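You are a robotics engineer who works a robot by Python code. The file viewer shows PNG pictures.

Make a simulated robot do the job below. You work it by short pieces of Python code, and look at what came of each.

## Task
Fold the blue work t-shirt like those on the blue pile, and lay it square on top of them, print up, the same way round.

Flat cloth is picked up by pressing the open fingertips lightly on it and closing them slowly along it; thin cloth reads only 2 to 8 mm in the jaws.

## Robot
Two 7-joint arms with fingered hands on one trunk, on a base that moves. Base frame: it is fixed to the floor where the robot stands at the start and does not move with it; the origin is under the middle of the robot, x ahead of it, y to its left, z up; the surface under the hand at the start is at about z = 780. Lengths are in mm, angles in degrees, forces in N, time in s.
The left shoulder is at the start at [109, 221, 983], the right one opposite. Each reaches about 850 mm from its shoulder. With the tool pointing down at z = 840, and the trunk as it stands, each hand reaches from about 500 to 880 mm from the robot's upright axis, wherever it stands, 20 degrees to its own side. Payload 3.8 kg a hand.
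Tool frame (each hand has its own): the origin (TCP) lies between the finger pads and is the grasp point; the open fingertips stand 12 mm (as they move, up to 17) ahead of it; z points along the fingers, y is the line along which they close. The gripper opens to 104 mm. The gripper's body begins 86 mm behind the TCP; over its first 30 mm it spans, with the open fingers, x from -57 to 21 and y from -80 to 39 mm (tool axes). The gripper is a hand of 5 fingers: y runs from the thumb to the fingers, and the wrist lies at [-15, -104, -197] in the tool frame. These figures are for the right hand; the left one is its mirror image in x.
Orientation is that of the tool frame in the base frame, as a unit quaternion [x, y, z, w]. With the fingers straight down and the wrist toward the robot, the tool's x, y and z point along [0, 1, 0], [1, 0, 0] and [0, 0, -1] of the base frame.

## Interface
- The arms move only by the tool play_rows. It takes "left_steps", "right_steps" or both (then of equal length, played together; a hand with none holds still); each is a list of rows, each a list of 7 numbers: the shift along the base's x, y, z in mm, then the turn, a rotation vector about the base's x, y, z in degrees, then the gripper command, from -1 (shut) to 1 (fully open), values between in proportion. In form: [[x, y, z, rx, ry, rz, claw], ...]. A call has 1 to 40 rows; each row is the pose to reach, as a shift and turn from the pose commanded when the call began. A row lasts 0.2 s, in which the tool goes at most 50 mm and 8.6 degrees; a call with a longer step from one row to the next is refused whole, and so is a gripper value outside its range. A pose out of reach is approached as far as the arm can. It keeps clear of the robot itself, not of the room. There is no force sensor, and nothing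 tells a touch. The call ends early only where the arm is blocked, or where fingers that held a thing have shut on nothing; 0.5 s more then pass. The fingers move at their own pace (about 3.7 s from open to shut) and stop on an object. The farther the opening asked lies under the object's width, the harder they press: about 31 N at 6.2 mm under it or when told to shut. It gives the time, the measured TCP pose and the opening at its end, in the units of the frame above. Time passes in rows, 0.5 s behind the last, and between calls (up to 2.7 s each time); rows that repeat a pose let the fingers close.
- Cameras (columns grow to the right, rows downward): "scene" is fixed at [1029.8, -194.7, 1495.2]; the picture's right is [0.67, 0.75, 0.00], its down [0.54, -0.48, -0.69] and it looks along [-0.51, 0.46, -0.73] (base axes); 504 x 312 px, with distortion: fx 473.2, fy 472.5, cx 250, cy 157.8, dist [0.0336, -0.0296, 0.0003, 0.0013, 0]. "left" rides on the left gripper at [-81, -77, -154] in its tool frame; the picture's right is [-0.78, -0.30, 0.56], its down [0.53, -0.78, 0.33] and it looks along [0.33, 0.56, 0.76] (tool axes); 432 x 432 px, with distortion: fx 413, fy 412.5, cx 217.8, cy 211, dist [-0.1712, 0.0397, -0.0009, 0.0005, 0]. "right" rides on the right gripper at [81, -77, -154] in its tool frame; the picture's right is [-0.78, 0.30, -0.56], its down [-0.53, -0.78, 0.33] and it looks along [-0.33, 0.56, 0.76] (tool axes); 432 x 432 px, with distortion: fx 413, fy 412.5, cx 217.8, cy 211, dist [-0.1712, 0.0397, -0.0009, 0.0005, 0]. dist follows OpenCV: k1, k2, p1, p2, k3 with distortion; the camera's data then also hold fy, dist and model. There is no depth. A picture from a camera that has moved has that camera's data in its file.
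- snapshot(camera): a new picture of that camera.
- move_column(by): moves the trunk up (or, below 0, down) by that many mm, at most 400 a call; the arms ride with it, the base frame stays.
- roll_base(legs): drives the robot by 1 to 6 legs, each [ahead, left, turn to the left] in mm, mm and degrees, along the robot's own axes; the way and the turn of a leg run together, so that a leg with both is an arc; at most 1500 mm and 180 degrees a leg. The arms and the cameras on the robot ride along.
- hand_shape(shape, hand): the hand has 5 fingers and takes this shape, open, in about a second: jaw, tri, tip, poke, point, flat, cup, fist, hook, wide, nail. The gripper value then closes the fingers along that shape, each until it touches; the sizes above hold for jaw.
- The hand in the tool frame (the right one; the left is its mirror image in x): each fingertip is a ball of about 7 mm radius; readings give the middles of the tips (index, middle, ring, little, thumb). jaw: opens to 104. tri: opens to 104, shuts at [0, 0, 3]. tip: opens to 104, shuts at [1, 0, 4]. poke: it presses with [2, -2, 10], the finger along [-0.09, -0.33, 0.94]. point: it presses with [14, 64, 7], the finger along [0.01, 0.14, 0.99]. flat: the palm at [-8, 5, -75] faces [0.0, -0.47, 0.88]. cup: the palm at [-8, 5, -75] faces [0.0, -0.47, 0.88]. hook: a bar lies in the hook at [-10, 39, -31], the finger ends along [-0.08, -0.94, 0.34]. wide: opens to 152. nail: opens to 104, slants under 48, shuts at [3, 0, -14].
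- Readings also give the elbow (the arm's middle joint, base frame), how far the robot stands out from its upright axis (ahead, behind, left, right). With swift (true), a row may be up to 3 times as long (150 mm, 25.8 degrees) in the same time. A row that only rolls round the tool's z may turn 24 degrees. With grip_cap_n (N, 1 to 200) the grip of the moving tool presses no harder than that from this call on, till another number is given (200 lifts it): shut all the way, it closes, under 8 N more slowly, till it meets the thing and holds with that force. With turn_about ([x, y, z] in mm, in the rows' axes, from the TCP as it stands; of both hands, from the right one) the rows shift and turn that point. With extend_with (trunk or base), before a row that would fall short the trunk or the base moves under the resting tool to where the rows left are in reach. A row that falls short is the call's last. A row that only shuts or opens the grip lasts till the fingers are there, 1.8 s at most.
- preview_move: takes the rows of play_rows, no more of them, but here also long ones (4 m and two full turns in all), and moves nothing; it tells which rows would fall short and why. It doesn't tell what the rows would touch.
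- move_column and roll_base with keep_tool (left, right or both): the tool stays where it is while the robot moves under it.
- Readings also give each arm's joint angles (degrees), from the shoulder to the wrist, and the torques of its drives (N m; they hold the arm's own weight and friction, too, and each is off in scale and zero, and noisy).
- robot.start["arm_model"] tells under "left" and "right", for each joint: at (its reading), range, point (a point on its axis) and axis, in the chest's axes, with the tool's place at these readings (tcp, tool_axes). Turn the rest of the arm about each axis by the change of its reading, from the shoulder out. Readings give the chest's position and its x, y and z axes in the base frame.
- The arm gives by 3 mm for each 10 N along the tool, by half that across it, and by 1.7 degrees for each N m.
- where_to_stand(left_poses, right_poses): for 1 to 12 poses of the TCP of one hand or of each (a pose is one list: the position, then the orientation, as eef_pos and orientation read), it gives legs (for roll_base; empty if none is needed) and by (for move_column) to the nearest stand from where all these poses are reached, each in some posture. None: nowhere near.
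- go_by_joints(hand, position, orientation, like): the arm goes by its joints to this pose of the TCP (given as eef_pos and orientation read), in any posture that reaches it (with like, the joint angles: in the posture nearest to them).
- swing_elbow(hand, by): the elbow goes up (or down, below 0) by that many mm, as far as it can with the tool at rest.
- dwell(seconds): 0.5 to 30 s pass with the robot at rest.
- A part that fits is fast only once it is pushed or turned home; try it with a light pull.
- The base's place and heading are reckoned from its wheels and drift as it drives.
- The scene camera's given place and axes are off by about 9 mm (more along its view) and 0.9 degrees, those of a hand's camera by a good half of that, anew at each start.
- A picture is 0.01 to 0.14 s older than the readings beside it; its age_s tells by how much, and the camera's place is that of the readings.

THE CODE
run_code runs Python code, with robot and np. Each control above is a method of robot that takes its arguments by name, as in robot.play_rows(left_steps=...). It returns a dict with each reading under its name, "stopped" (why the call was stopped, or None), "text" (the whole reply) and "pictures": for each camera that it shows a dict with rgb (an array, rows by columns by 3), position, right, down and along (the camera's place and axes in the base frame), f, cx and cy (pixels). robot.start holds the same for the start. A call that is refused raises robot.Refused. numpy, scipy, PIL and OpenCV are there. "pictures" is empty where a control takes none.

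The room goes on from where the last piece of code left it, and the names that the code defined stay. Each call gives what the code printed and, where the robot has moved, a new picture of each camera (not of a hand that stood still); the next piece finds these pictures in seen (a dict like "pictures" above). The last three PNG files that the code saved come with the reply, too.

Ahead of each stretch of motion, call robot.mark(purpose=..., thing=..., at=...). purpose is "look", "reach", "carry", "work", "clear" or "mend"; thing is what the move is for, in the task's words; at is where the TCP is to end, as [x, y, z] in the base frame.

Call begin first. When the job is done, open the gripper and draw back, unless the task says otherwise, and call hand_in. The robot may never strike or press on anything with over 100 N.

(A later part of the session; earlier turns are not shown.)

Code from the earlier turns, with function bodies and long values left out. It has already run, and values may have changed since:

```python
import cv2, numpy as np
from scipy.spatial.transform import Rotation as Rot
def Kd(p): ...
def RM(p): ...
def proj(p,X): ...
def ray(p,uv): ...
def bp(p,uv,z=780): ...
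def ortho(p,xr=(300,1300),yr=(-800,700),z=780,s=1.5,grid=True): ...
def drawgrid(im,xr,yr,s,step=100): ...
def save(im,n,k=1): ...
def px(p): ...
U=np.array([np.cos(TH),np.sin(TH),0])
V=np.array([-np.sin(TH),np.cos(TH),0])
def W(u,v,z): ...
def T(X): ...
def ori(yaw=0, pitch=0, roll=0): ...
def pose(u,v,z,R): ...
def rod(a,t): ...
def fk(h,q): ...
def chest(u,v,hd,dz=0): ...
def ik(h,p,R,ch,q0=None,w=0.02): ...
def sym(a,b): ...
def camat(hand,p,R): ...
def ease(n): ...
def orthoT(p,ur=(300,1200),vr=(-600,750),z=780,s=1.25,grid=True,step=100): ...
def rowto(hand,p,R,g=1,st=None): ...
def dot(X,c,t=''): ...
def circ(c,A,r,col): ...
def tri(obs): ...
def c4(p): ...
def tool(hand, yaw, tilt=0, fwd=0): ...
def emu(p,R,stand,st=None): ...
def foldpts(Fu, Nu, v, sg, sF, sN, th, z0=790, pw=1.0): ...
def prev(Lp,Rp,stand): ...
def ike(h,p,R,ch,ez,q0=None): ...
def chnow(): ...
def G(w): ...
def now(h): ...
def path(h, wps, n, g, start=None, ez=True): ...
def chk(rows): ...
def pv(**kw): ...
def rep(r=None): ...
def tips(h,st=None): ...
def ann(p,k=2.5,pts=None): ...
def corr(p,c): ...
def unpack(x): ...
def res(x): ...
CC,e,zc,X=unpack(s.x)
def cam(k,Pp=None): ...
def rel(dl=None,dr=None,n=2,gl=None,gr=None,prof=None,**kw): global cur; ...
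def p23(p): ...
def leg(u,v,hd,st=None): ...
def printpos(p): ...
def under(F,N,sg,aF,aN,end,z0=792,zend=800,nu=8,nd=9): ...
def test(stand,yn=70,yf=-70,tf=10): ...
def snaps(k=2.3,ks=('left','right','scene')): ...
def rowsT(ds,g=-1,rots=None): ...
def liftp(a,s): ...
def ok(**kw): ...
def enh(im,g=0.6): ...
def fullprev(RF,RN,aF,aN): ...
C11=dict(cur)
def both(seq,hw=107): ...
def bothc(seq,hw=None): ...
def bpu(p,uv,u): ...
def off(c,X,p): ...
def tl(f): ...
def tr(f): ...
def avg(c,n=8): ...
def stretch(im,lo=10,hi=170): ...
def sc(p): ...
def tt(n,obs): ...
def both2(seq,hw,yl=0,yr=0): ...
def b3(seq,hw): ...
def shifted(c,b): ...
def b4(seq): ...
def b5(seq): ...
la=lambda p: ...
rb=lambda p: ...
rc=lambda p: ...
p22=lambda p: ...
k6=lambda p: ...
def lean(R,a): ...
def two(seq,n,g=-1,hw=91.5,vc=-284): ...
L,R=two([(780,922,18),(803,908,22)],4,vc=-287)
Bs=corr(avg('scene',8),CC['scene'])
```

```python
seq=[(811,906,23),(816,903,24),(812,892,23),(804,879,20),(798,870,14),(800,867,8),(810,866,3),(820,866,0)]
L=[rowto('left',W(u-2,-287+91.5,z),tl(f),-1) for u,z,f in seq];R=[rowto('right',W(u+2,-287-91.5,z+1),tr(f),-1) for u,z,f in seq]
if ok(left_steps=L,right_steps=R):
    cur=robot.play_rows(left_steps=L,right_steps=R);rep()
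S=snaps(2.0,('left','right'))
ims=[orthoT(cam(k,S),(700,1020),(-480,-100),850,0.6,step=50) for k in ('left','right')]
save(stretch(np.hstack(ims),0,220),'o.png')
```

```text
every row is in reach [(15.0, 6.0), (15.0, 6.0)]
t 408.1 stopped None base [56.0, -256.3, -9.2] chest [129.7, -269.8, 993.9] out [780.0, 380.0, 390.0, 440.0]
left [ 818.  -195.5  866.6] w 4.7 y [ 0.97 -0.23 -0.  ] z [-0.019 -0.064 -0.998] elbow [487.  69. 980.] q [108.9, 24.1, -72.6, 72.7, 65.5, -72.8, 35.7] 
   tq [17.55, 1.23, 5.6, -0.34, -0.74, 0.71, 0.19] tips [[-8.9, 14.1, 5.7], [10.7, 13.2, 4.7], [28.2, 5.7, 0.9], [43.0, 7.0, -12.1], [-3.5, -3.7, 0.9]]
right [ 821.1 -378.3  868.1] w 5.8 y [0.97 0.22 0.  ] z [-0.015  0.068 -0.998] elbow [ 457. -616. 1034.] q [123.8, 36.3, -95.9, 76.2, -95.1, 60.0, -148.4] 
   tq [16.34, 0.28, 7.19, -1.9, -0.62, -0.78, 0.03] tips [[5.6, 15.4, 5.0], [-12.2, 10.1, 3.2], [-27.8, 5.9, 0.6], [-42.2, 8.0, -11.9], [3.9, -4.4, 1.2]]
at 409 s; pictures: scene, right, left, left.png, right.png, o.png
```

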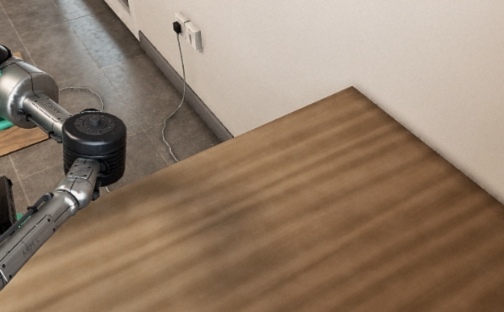

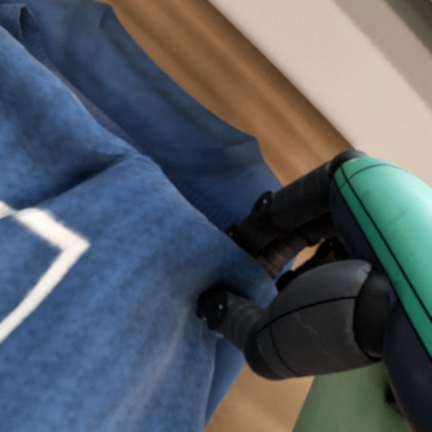

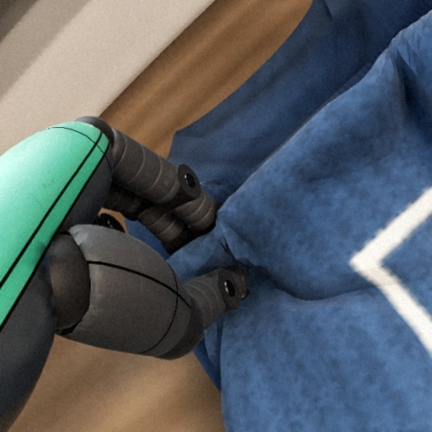

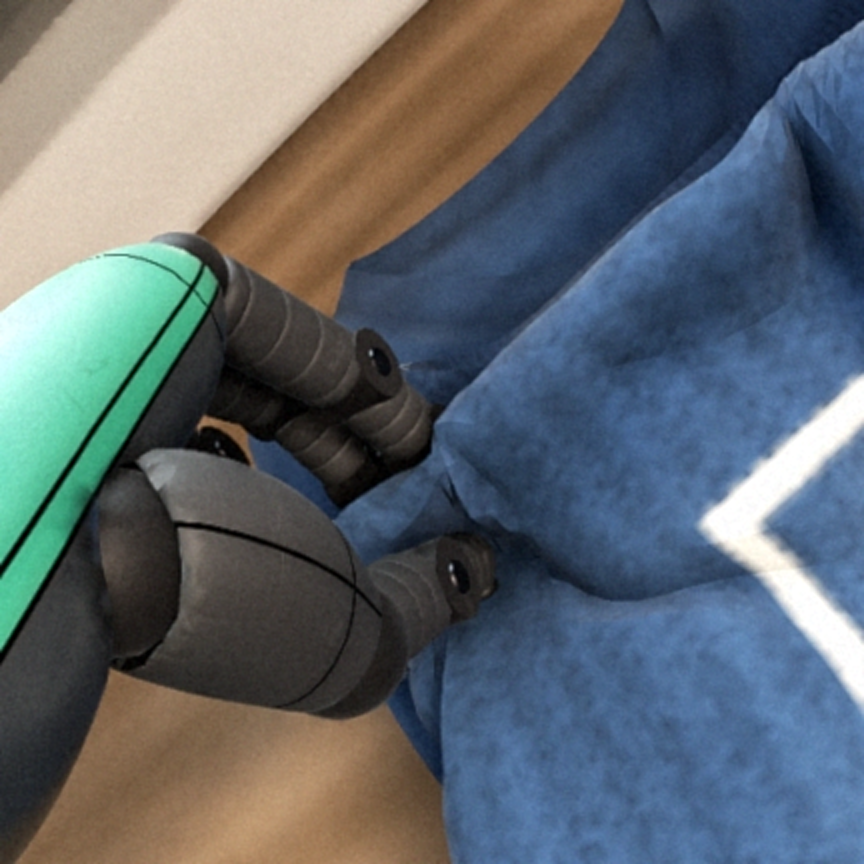

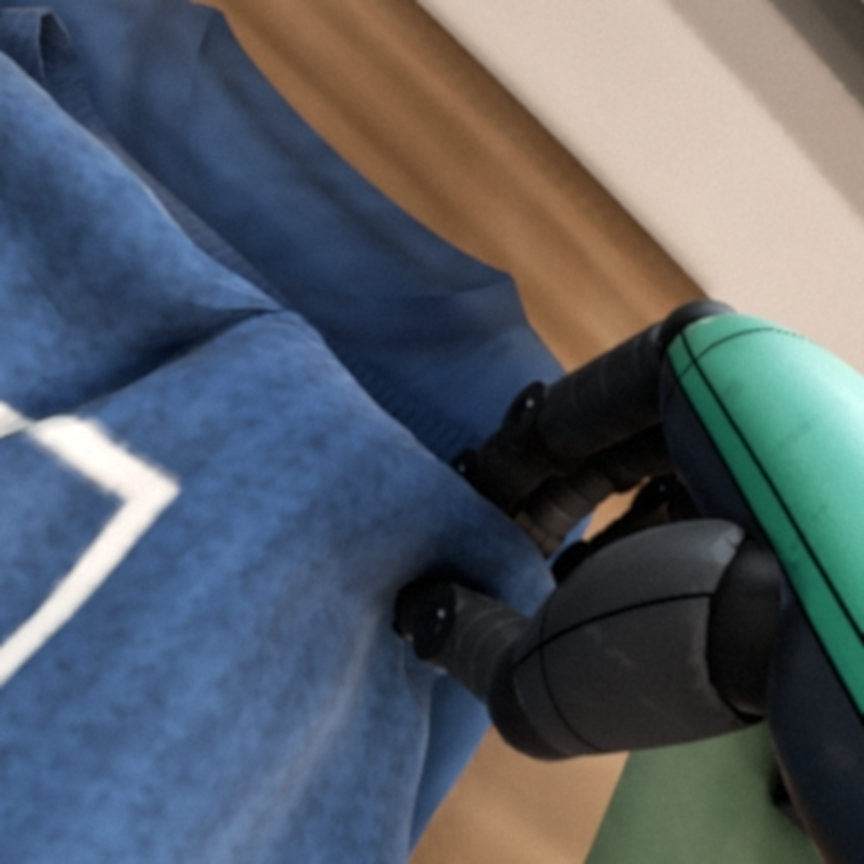

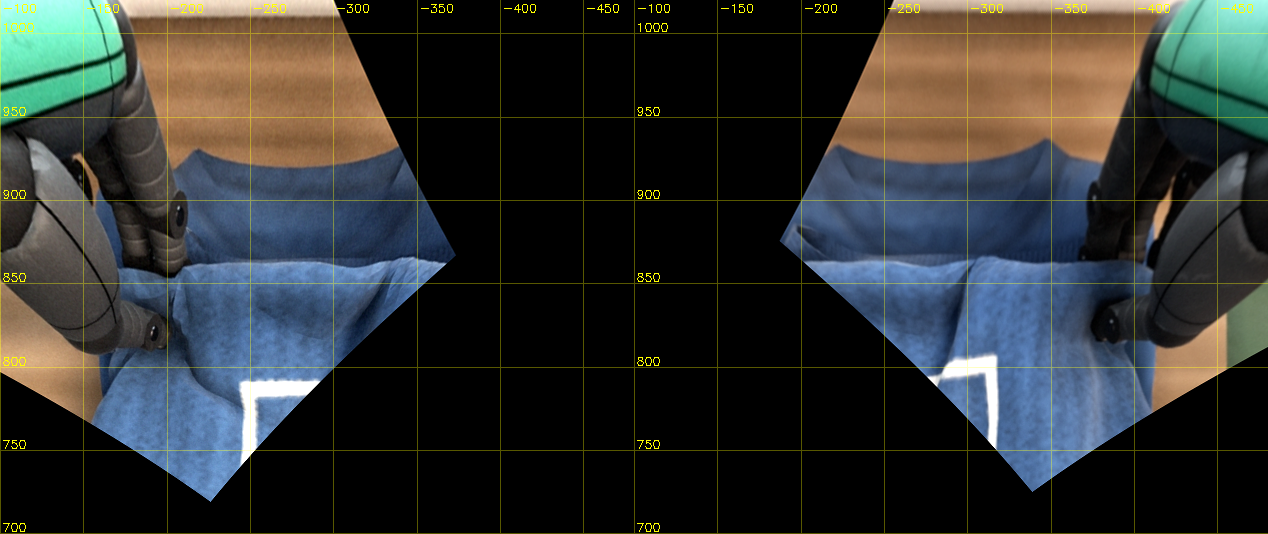

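```python
L=rowsT([(0,0,-5),(1,0,-8)],g=[-1,G(8)]);R=rowsT([(0,0,-5),(1,0,-8)],g=[-1,G(9)])
cur=robot.play_rows(left_steps=L,right_steps=R);rep()
```

```text
t 409.9 stopped None base [56.1, -256.3, -9.2] chest [129.6, -270.0, 994.0] out [780.0, 380.0, 390.0, 440.0]
left [ 819.6 -195.6  861.4] w 7.6 y [ 0.97 -0.23  0.  ] z [-0.014 -0.065 -0.998] elbow [487.  69. 977.] q [108.2, 24.2, -72.7, 72.9, 64.8, -72.0, 35.9] 
   tq [14.66, 1.17, 3.98, -1.11, -0.56, -0.23, -0.03] tips [[-6.5, 12.8, 5.4], [10.6, 12.0, 4.5], [27.2, 11.2, 0.4], [43.0, 13.5, -12.4], [-1.6, -9.9, 2.9]]
right [ 822.8 -379.   861.6] w 7.9 y [0.98 0.22 0.  ] z [-0.01   0.067 -0.998] elbow [ 457. -616. 1031.] q [123.2, 36.5, -96.2, 76.5, -95.8, 59.0, -148.0] 
   tq [14.59, -0.45, 6.07, -1.72, -0.47, -0.38, 0.0] tips [[5.5, 13.7, 4.7], [-10.8, 10.8, 4.3], [-27.0, 12.3, 0.3], [-42.2, 13.5, -12.1], [1.3, -13.0, 2.6]]
at 410 s; pictures: scene, right, left
```

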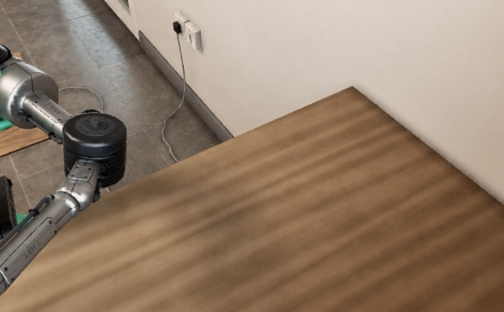

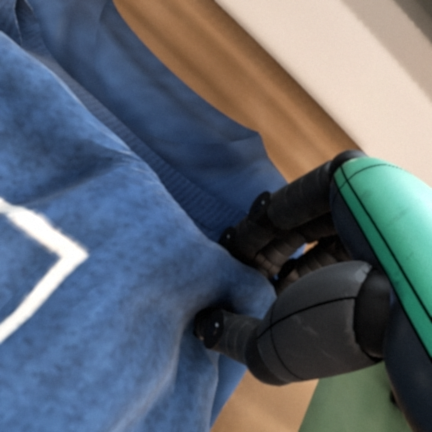

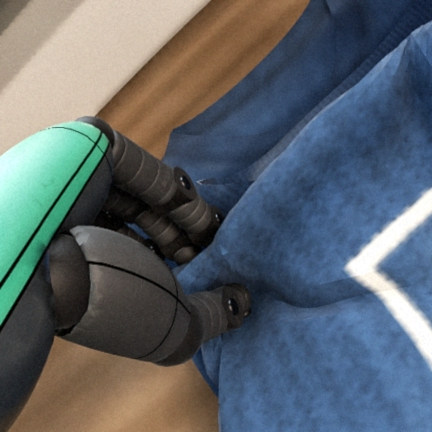

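```python
robot.mark(purpose="work",thing="folded blue work t-shirt (smooth the collar end)",at=list(map(float,W(856,-195,859))))
n=14;ws=np.linspace(8,80,n+1)[1:]
def rr(h):
    yaw=np.radians(-13 if h=='left' else 13);out=[]
    for i,w in enumerate(ws):
        s=(i+1)/n;d=(w-8)/2
        rot=np.degrees(Rot.from_rotvec(np.radians(2.0*s)*V).as_rotvec())
        out.append(list(map(float,np.r_[W(d*0.98,0.3*d*np.sin(yaw),-1.0*s),rot,G(w)])))
    return out
L,R=rr('left'),rr('right')
if ok(left_steps=L,right_steps=R):
    cur=robot.play_rows(left_steps=L,right_steps=R);rep()
S=snaps(2.0,('left','right'))
print(T(tips('left')).round(1),T(tips('right')).round(1))
ims=[orthoT(cam(k,S),(700,1020),(-480,-100),848,0.6,step=50) for k in ('left','right')]
save(stretch(np.hstack(ims),0,220),'o.png')
```

```text
every row is in reach [(3.0, 0.1), (3.0, 0.1)]
t 413.5 stopped None base [56.0, -256.3, -9.2] chest [130.5, -269.9, 993.5] out [840.0, 380.0, 360.0, 400.0]
left [ 855.1 -197.1  857.8] w 82.4 y [ 0.97 -0.22 -0.03] z [-0.05  -0.066 -0.997] elbow [498.  29. 983.] q [109.5, 16.0, -71.6, 56.0, 67.1, -70.8, 27.5] 
   tq [18.86, 0.64, 5.14, 0.57, -0.48, 0.74, 0.22] tips [[-6.6, 46.5, 4.0], [10.9, 45.6, 4.3], [27.6, 44.9, -0.2], [42.7, 45.9, -14.6], [0.8, -48.6, 2.4]]
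right [ 858.4 -375.5  858.6] w 78.5 y [ 0.97  0.22 -0.03] z [-0.047  0.066 -0.997] elbow [ 478. -576. 1026.] q [121.0, 27.8, -94.3, 60.3, -91.5, 60.6, -156.9] 
   tq [18.09, 0.22, 6.88, -0.76, -0.31, -0.99, 0.1] tips [[6.4, 47.8, 4.1], [-10.5, 46.9, 3.9], [-26.6, 48.0, 1.0], [-42.0, 48.9, -14.5], [0.7, -48.1, 2.3]]
[[ 898.7 -214.2  852.7]
 [ 901.7 -197.   851.1]
 [ 904.9 -180.3  854.4]
 [ 909.9 -164.8  867.5]
 [ 807.8 -185.7  857. ]] [[ 903.3 -358.3  853.5]
 [ 906.2 -375.   852.4]
 [ 911.  -390.6  854.1]
 [ 916.  -406.4  868.4]
 [ 811.2 -385.5  857.9]]
at 414 s; pictures: scene, right, left, left.png, right.png, o.png
```

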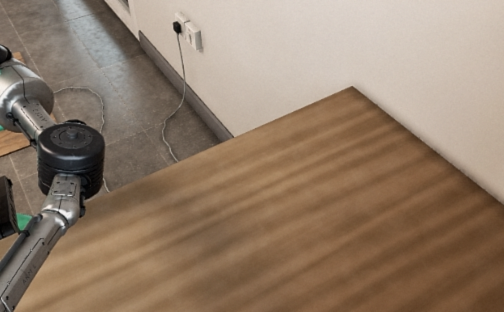

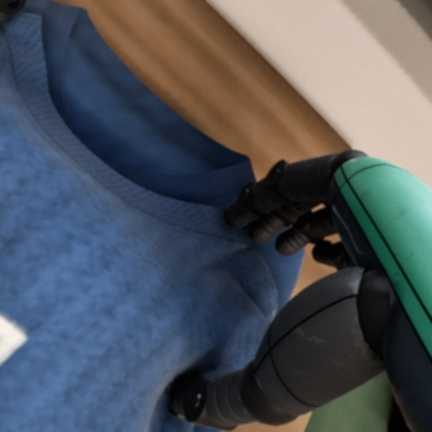

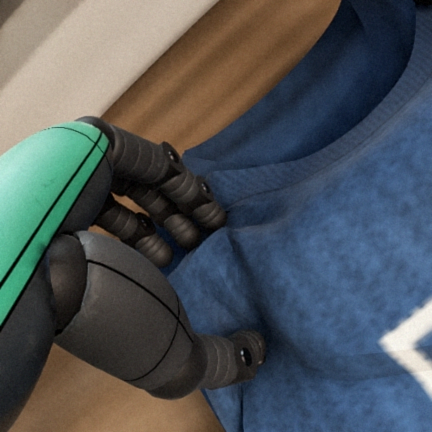

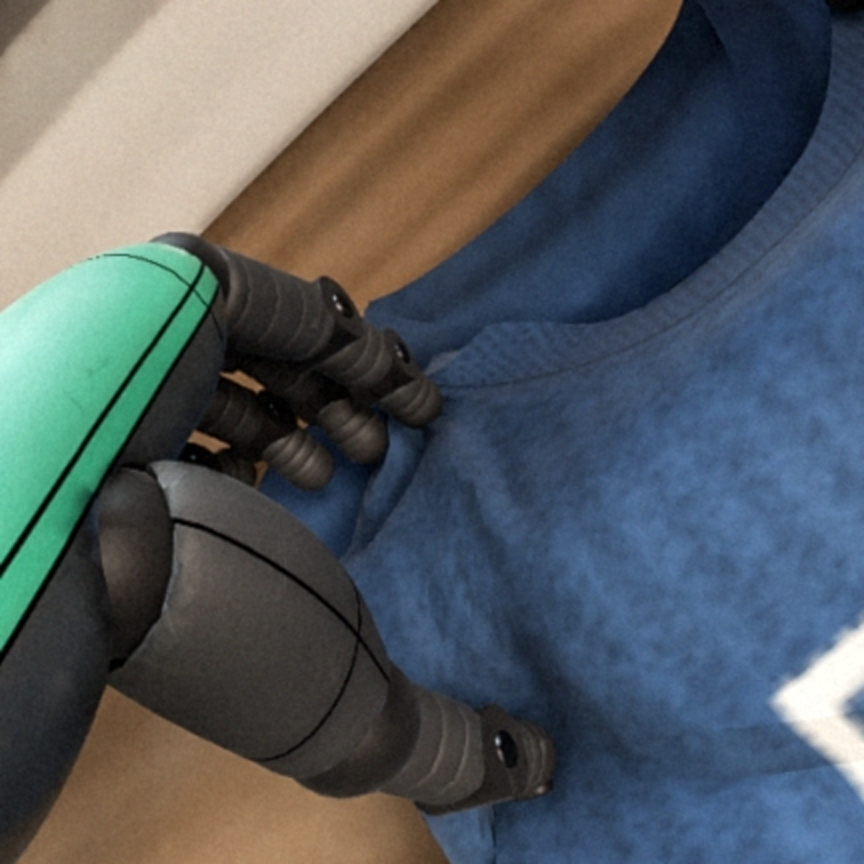

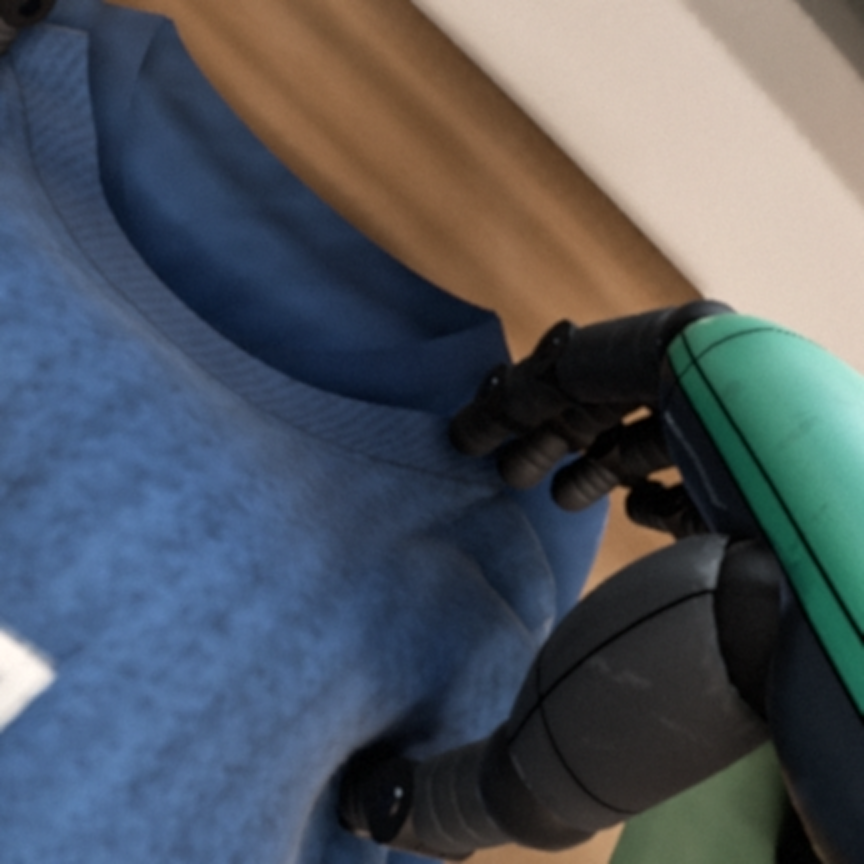

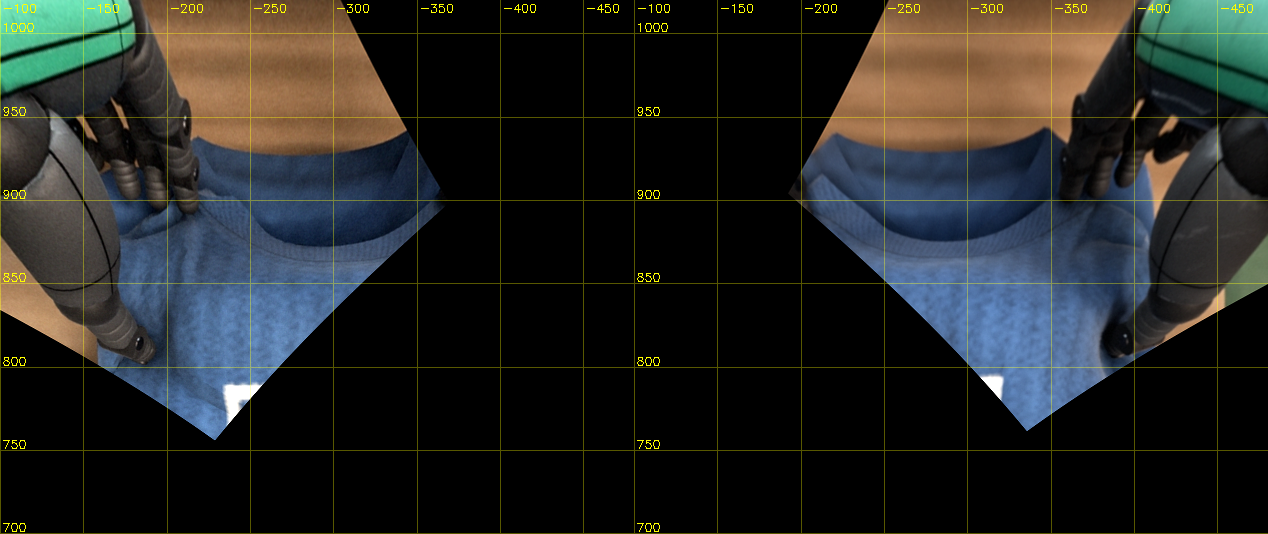

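```python
A10=corr(avg('left',16),CC['left']);C10=corr(avg('right',16),CC['right'])
save(stretch(A10['f32'][0:300,120:432],10,130),'a.png',4)
save(stretch(C10['f32'][0:340,0:320],10,150),'b.png',3.6)
print(T(A10['position']),T(C10['position']))
```

```text
[ 769.20203886 -245.35348297 1018.65829169] [ 774.57954578 -318.27515124 1021.41035457]
at 415 s; pictures: a.png, b.png
```

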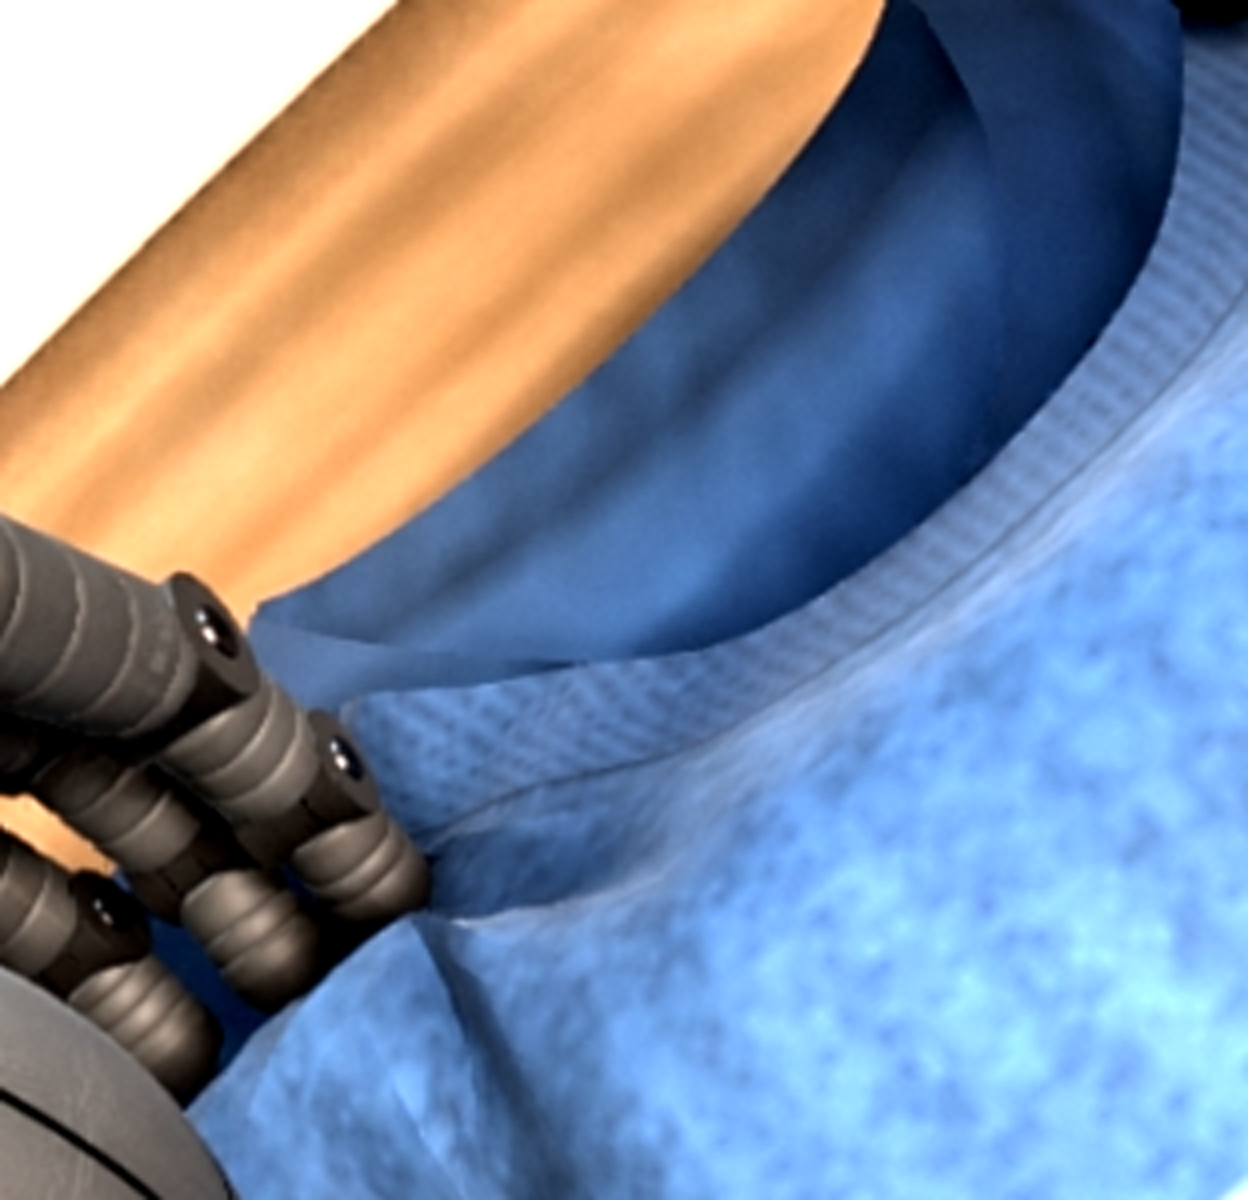

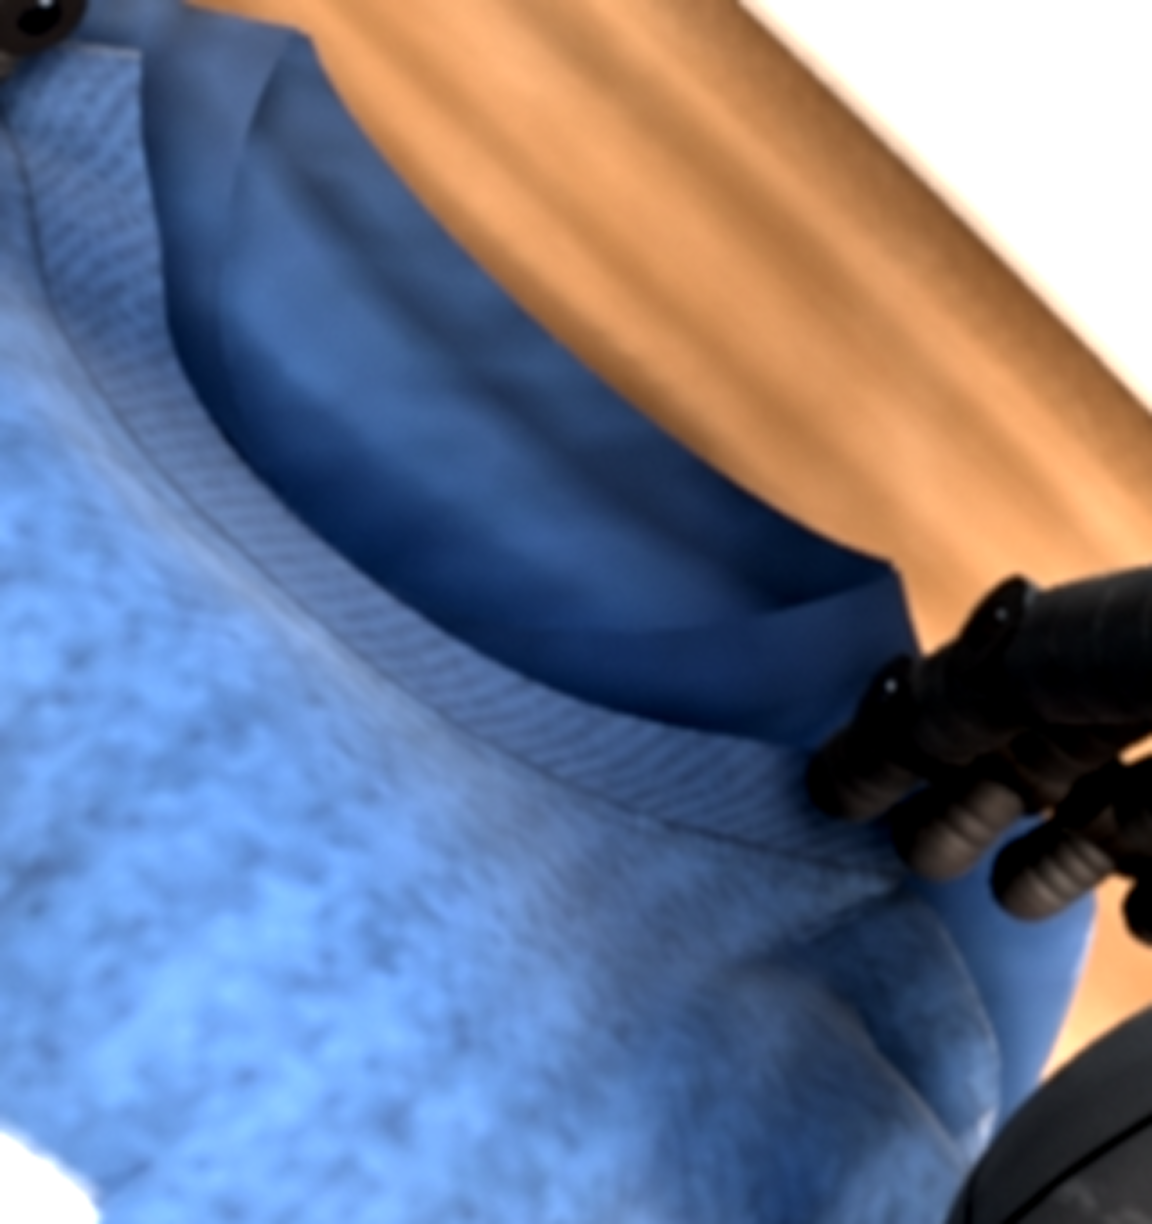

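```python
tt('pile tip L',[(A10,(120+258/4,604/4)),(C10,(308/3.6,35/3.6))])
tt('shirt tip L',[(A10,(120+345/4,710/4)),(C10,(140/3.6,52/3.6))])
def sweep(P1,P2,ur,vr,zs,win=21):
    best=None;sc=[]
    for z in zs:
        a=[]
        for P in (P1,P2):
            d=dict(P);d['rgb']=np.log(P['f32'][...,2]+5).astype(np.float32)
            im=orthoT(d,ur,vr,z,0.5,grid=False);d['rgb']=np.ones_like(d['rgb']);m=orthoT(d,ur,vr,z,0.5,grid=False)>0.99
            im=cv2.GaussianBlur(im,(0,0),1.2)-cv2.GaussianBlur(im,(0,0),6);m=cv2.erode(m.astype(np.uint8),np.ones((15,15)))
            a.append((im*m,m))
        f=lambda x:cv2.GaussianBlur(x,(0,0),win/2)
        m=a[0][1]*a[1][1];x,y=a[0][0]*m,a[1][0]*m
        sc.append(f(x*y)/np.sqrt(f(x*x)*f(y*y)+1e-12)*m)
    sc=np.array(sc);return np.array(zs)[sc.argmax(0)],sc.max(0)
Z,Sx=sweep(A10,C10,(780,950),(-350,-200),np.arange(825,915,2.))
for u in range(940,779,-10):
    r=min(int((950-u)/.5),Z.shape[0]-1)
    print(u,' '.join('%4.0f(%.1f)'%(Z[r,int((-200-v)/.5)],Sx[r,int((-200-v)/.5)]) for v in range(-220,-341,-15)))
```

```text
pile tip L [ 947.8 -217.   839.1] [[-1.0, -1.0], [-0.9, 1.1]]
shirt tip L [ 899.9 -221.6  864.5] [[-1.9, -1.9], [-1.7, 2.0]]
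940  847(0.6)  825(0.6)  827(0.8)  827(0.7)  871(0.6)  827(0.7)  859(0.4)  853(0.7)  847(0.6)
930  841(0.6)  827(0.7)  829(0.8)  827(0.7)  839(0.5)  825(0.6)  829(0.5)  857(0.8)  849(0.9)
920  845(0.4)  831(0.6)  837(0.7)  839(0.7)  843(0.7)  843(0.7)  843(0.6)  861(0.7)  851(0.9)
910  827(0.1)  833(0.1)  843(0.6)  841(0.6)  847(0.7)  845(0.6)  847(0.7)  847(0.7)  851(0.8)
900  839(0.1)  863(0.3)  853(0.3)  847(0.6)  849(0.7)  849(0.7)  851(0.9)  853(0.6)  853(0.4)
890  843(0.1)  865(0.8)  861(0.6)  851(0.6)  841(0.7)  857(0.5)  871(0.7)  875(0.2)  873(0.0)
880  825(0.0)  863(0.6)  861(0.7)  855(0.8)  845(0.7)  875(0.6)  877(0.7)  877(0.5)  871(0.3)
870  825(0.0)  885(0.3)  863(0.7)  857(0.9)  841(0.6)  895(0.6)  883(0.5)  879(0.7)  825(0.0)
860  825(0.0)  825(-0.0)  903(0.4)  861(0.6)  849(0.4)  901(0.6)  889(0.6)  825(0.0)  825(0.0)
850  825(0.0)  825(0.0)  825(0.0)  871(0.3)  831(0.3)  913(0.5)  893(0.7)  825(0.0)  825(0.0)
840  825(0.0)  825(0.0)  825(0.0)  913(0.1)  871(0.2)  913(0.4)  825(0.0)  825(-0.0)  825(0.0)
830  825(0.0)  825(0.0)  825(0.0)  825(-0.0)  867(0.4)  825(0.0)  825(0.0)  825(-0.0)  825(0.0)
820  825(0.0)  825(0.0)  825(-0.0)  825(0.0)  825(0.0)  825(0.0)  825(0.0)  825(-0.0)  825(0.0)
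810  825(0.0)  825(0.0)  825(0.0)  825(0.0)  825(0.0)  825(0.0)  825(0.0)  825(0.0)  825(0.0)
800  825(0.0)  825(0.0)  825(0.0)  825(0.0)  825(0.0)  825(0.0)  825(0.0)  825(0.0)  825(0.0)
790  825(0.0)  825(0.0)  825(0.0)  825(0.0)  825(0.0)  825(0.0)  825(0.0)  825(0.0)  825(0.0)
780  825(0.0)  825(0.0)  825(0.0)  825(0.0)  825(0.0)  825(0.0)  825(0.0)  825(0.0)  825(0.0)
at 415 s; pictures: none, as the robot has not moved
```

```python
robot.mark(purpose="mend",thing="folded blue work t-shirt (ridge at the collar end)",at=list(map(float,W(838,-197,855))))
L=path('left',[(W(853,-197,890),tl(-3)),(W(836,-197,915),tl(-5))],6,[G(w) for w in (82,80,74,68,62,56)])
R=path('right',[(W(856,-375,890),tr(-3)),(W(840,-375,915),tr(-5))],6,[G(w) for w in (80,80,74,68,62,56)])
if ok(left_steps=L,right_steps=R):
    cur=robot.play_rows(left_steps=L,right_steps=R);rep()
A11=corr(avg('left',12),CC['left']);C11=corr(avg('right',12),CC['right'])
save(stretch(A11['f32'],5,170),'a.png',2.3);save(stretch(C11['f32'],5,170),'b.png',2.3)
ims=[orthoT(p,(700,1020),(-480,-100),850,0.6,step=50) for p in (A11,C11)]
save(stretch(np.hstack(ims),0,200),'o.png')
```

```text
Traceback (most recent call last):
  File "code187", line 1, in <module>
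    robot.mark(purpose="mend",thing="folded blue work t-shirt (ridge at the collar end)",at=list(map(float,W(838,-197,855))))
                                                                                                           ~^^^^^^^^^^^^^^
  File "code4", line 10, in W
    def W(u,v,z): return u*U+v*V+z*Z
                         ~~~~~~~^~~~
ValueError: operands could not be broadcast together with shapes (3,) (340,300)
at 415 s; pictures: none, as the robot has not moved
```

```python
Z=np.array([0,0,1.]);print(T(W(838,-197,855)),U,V)
robot.mark(purpose="mend",thing="folded blue work t-shirt (ridge at the collar end)",at=list(map(float,W(838,-197,855))))
L=path('left',[(W(853,-197,890),tl(-3)),(W(836,-197,915),tl(-5))],6,[G(w) for w in (82,80,74,68,62,56)])
R=path('right',[(W(856,-375,890),tr(-3)),(W(840,-375,915),tr(-5))],6,[G(w) for w in (80,80,74,68,62,56)])
if ok(left_steps=L,right_steps=R):
    cur=robot.play_rows(left_steps=L,right_steps=R);rep()
A11=corr(avg('left',12),CC['left']);C11=corr(avg('right',12),CC['right'])
save(stretch(A11['f32'],5,170),'a.png',2.3);save(stretch(C11['f32'],5,170),'b.png',2.3)
ims=[orthoT(p,(700,1020),(-480,-100),850,0.6,step=50) for p in (A11,C11)]
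save(stretch(np.hstack(ims),0,200),'o.png')
```

```text
[ 838. -197.  855.] [ 0.98685572 -0.16160382  0.        ] [0.16160382 0.98685572 0.        ]
every row is in reach [(12.0, 0.8), (12.0, 0.8)]
t 416.3 stopped None base [56.0, -256.3, -9.2] chest [130.6, -270.0, 993.5] out [820.0, 380.0, 360.0, 390.0]
left [ 836.7 -197.2  913.9] w 51.5 y [ 0.97 -0.23 -0.08] z [-0.098 -0.048 -0.994] elbow [ 498.   22. 1010.] q [114.7, 14.5, -68.9, 54.3, 69.5, -79.4, 25.9] 
   tq [20.28, 0.0, 5.32, 0.11, -0.26, 0.7, 0.15] tips [[-5.1, 33.2, 3.9], [11.2, 34.3, 4.3], [28.5, 36.3, -0.1], [41.2, 34.2, -10.1], [0.3, -30.7, 3.0]]
right [ 839.7 -375.9  915. ] w 55.4 y [ 0.97  0.23 -0.09] z [-0.099  0.05  -0.994] elbow [ 475. -571. 1051.] q [126.0, 26.6, -92.1, 58.3, -88.2, 69.8, -158.8] 
   tq [17.91, -0.84, 6.83, -1.74, -0.13, -0.77, -0.02] tips [[5.9, 35.7, 3.4], [-10.8, 35.5, 4.3], [-26.7, 35.6, 0.5], [-42.6, 38.5, -12.6], [0.1, -33.4, 2.4]]
at 416 s; pictures: scene, right, left, a.png, b.png, o.png
```

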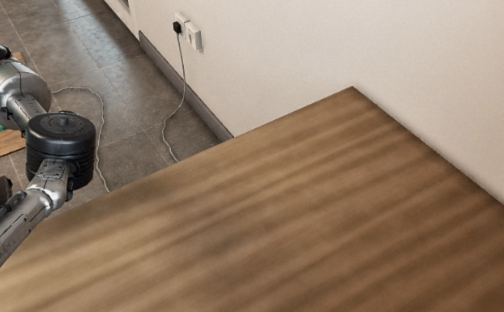

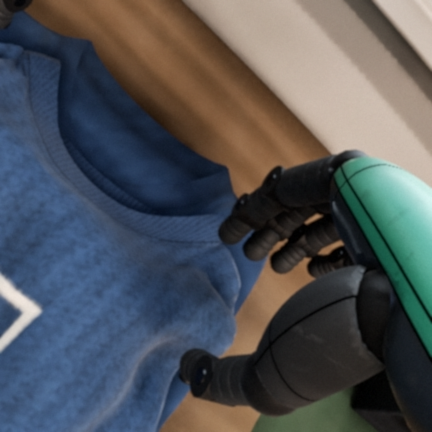

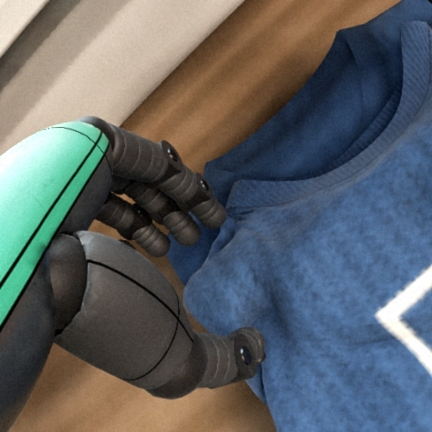

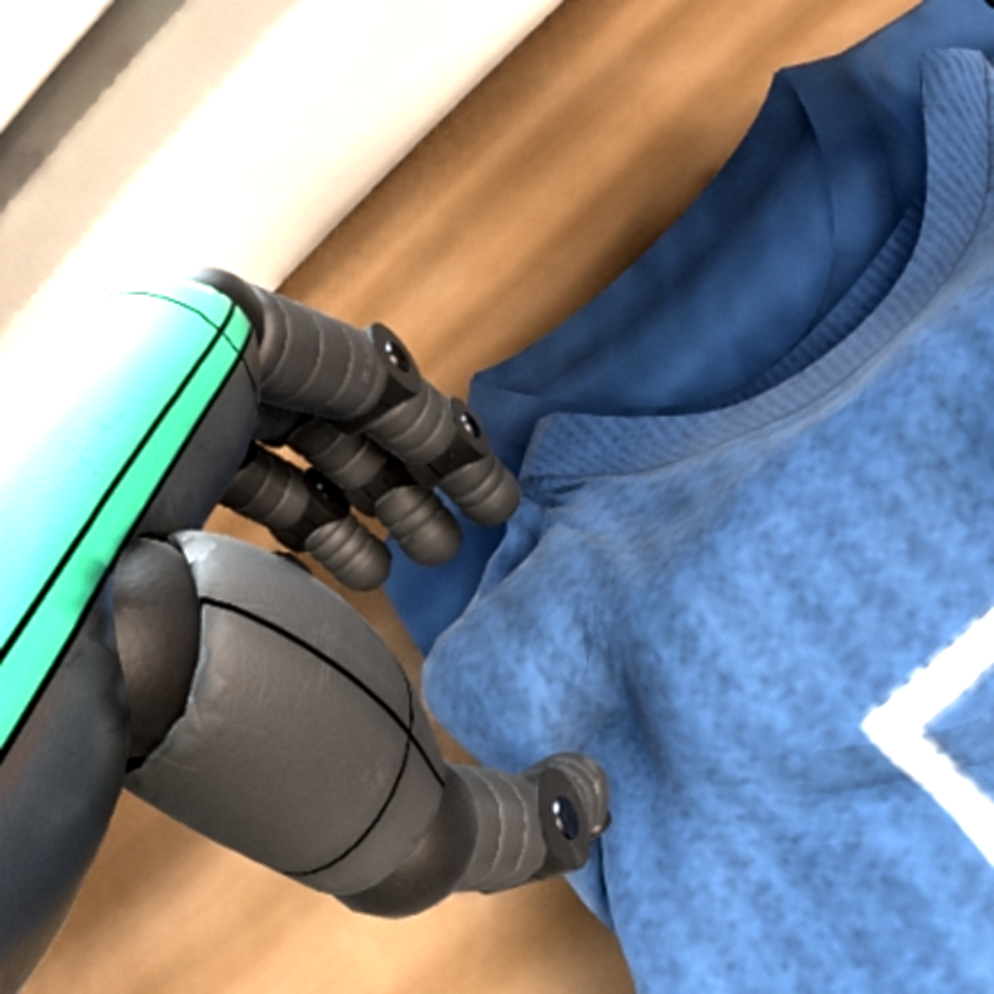

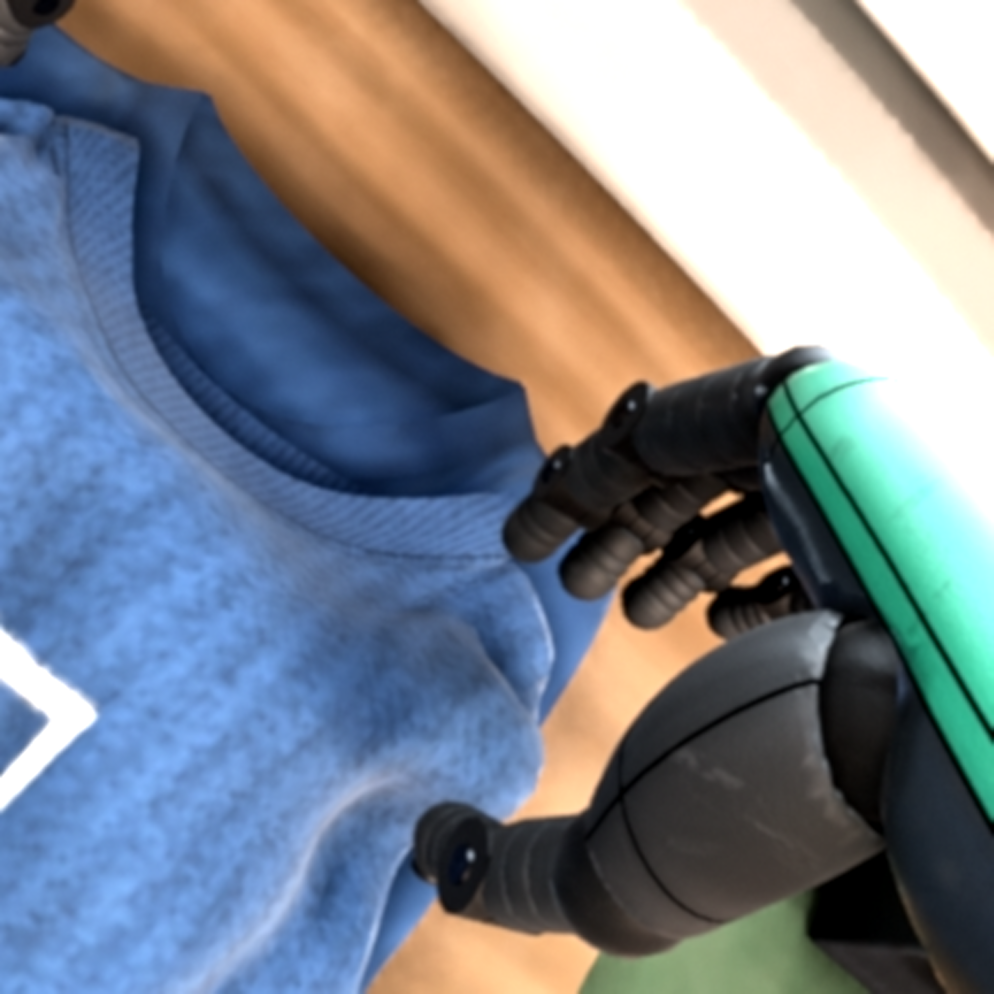

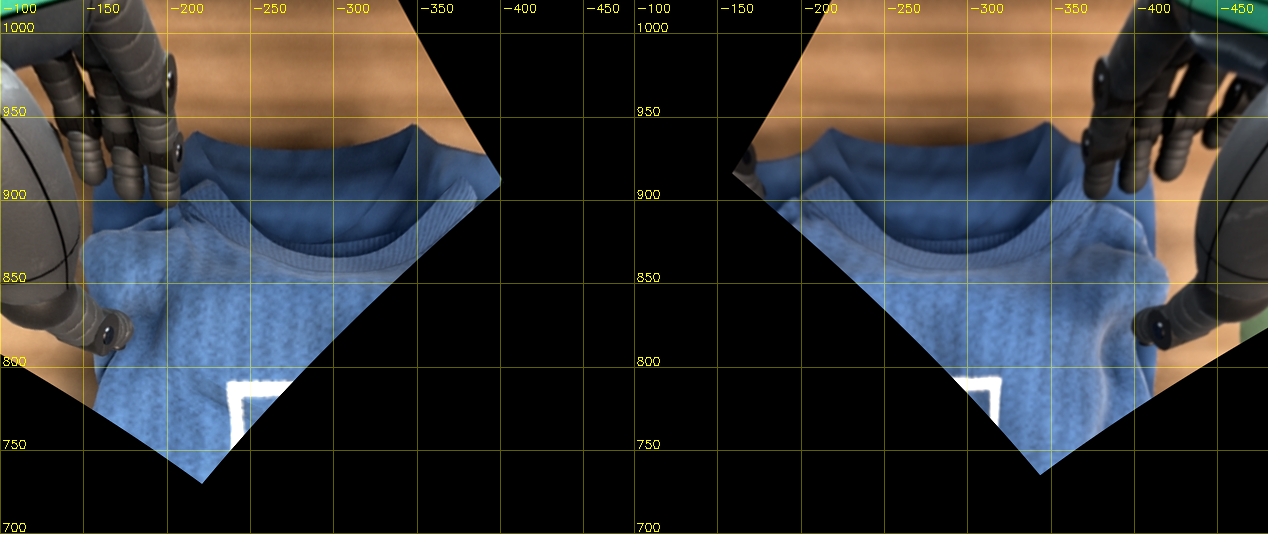

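```python
print(T(A11['position']),T(C11['position']))
tt('R collar base',[(C10,(903/3.6,882/3.6)),(C11,(508/2.3,557/2.3))])
tt('R lip mid',[(C10,(975/3.6,985/3.6)),(C11,(545/2.3,620/2.3))])
tt('R lip corner',[(C10,(992/3.6,1115/3.6)),(C11,(545/2.3,690/2.3))])
tt('R groove',[(C10,(760/3.6,962/3.6)),(C11,(430/2.3,608/2.3))])
tt('L tip',[(A10,(120+345/4,710/4)),(A11,(540/2.3,417/2.3))])
tt('L tip',[(C10,(140/3.6,52/3.6)),(C11,(138/2.3,142/2.3))])
tt('L tip',[(A11,(540/2.3,417/2.3)),(C11,(138/2.3,142/2.3))])
tt('pile tip L',[(A10,(120+258/4,604/4)),(A11,(473/2.3,374/2.3))])
tt('pile tip R',[(C10,(893/3.6,563/3.6)),(C11,(522/2.3,382/2.3))])
tt('pile tip L',[(A11,(473/2.3,374/2.3)),(C11,(210/2.3,94/2.3))])
tt('print L',[(A10,(387.5,351)),(A11,(862/2.3,725/2.3))])
tt('print R',[(C10,(27,338)),(C11,(98/2.3,715/2.3))])
save(np.hstack([stretch(A11['f32'][150:350,150:300],10,150),stretch(C11['f32'][190:390,140:290],10,170)]),'z.png',4.5)
```

```text
[ 757.96441694 -247.46823377 1077.41729739] [ 764.54785872 -316.23510839 1081.19657852]
R collar base [ 903.6 -379.3  841.3] [[-0.3, -0.7], [0.2, 0.6]]
R lip mid [ 895.3 -397.7  844.7] [[0.5, 1.6], [-0.4, -1.3]]
R lip corner [ 874.5 -405.9  853.6] [[0.4, 2.5], [-0.3, -1.9]]
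R groove [ 871.2 -366.6  849. ] [[0.9, 1.9], [-0.7, -1.5]]
L tip [ 911.3 -222.2  850.3] [[2.5, -4.8], [-2.0, 3.8]]
L tip [ 897.4 -227.   872.3] [[5.1, -0.3], [-4.1, 0.3]]
L tip [ 901.5 -226.5  867.7] [[-0.9, -0.8], [-0.8, 1.0]]
pile tip L [ 966.4 -213.8  819.2] [[-0.2, 0.2], [0.1, -0.2]]
pile tip R [ 972.9 -351.7  818.6] [[-0.2, -0.2], [0.1, 0.2]]
pile tip L [ 946.6 -216.8  845.2] [[-1.0, -0.9], [-0.9, 1.1]]
print L [ 778.3 -240.3  936.2] [[0.9, -0.3], [-0.6, 0.1]]
print R [ 794.4 -321.   844.2] [[-0.6, -0.6], [0.4, 0.5]]
at 416 s; pictures: z.png
```

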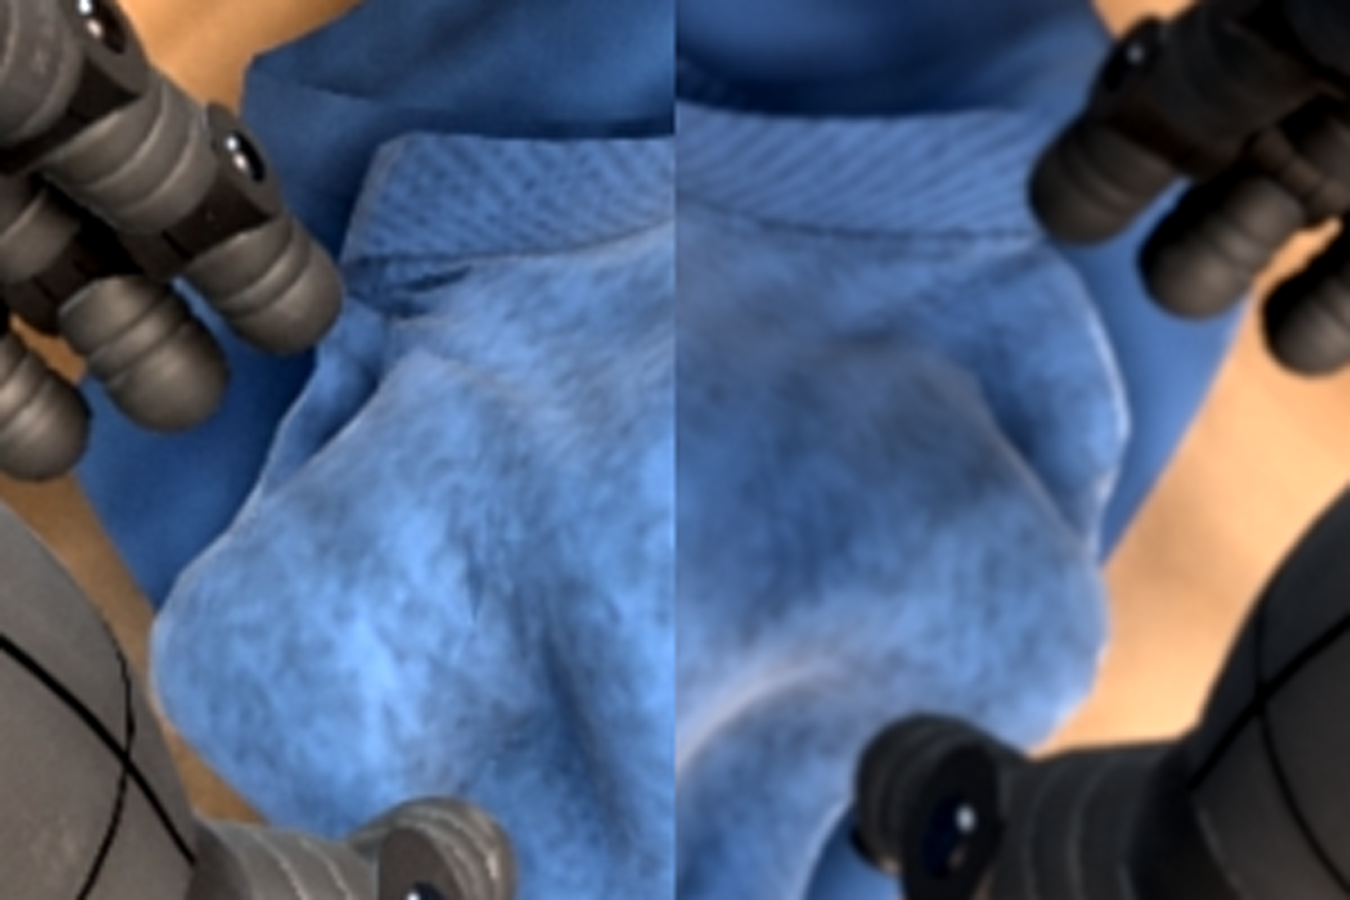

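```python
robot.mark(purpose="mend",thing="folded blue work t-shirt (ridge at the collar end)",at=list(map(float,W(845,-197,856))))
L=path('left',[(W(843,-197,855.5),tl(-4))],4,[G(60),G(64),G(64),G(64)])
R=path('right',[(W(846,-377,856.5),tr(-4))],4,[G(60),G(64),G(64),G(64)])
if ok(left_steps=L,right_steps=R):
    cur=robot.play_rows(left_steps=L,right_steps=R);rep()
S=snaps(2.0,('left','right'))
print(T(tips('left')).round(1),T(tips('right')).round(1))
```

```text
every row is in reach [(17.0, 0.3), (17.0, 0.3)]
t 417.6 stopped None base [56.0, -256.3, -9.2] chest [129.6, -270.1, 994.0] out [820.0, 380.0, 360.0, 400.0]
left [ 842.1 -197.2  857.4] w 63.7 y [ 0.97 -0.23 -0.07] z [-0.089 -0.053 -0.995] elbow [497.  32. 984.] q [109.5, 16.6, -71.7, 57.6, 68.0, -73.5, 27.7] 
   tq [17.25, 0.03, 4.56, 0.09, -0.29, 0.56, 0.11] tips [[-6.5, 39.3, 4.0], [11.3, 38.9, 4.2], [27.3, 39.9, 0.2], [42.4, 40.8, -11.9], [-0.2, -39.3, 2.6]]
right [ 845.5 -376.9  858.1] w 63.7 y [ 0.97  0.23 -0.07] z [-0.086  0.05  -0.995] elbow [ 476. -580. 1026.] q [120.9, 28.5, -93.6, 61.7, -91.2, 63.5, -156.9] 
   tq [16.15, -0.26, 6.53, -1.0, -0.18, -0.77, 0.01] tips [[6.0, 39.6, 3.0], [-10.6, 40.1, 3.8], [-27.0, 39.4, 0.5], [-42.5, 42.2, -12.0], [0.0, -40.0, 2.9]]
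[[ 878.4 -212.9  851. ]
 [ 882.1 -195.5  849.5]
 [ 887.  -180.   852.2]
 [ 892.4 -164.9  863.1]
 [ 803.7 -188.4  857.8]] [[ 882.3 -361.8  852.7]
 [ 886.5 -377.8  850.7]
 [ 889.8 -394.1  852.9]
 [ 897.1 -409.1  864.1]
 [ 806.5 -386.   858.1]]
at 418 s; pictures: scene, right, left, left.png, right.png
```

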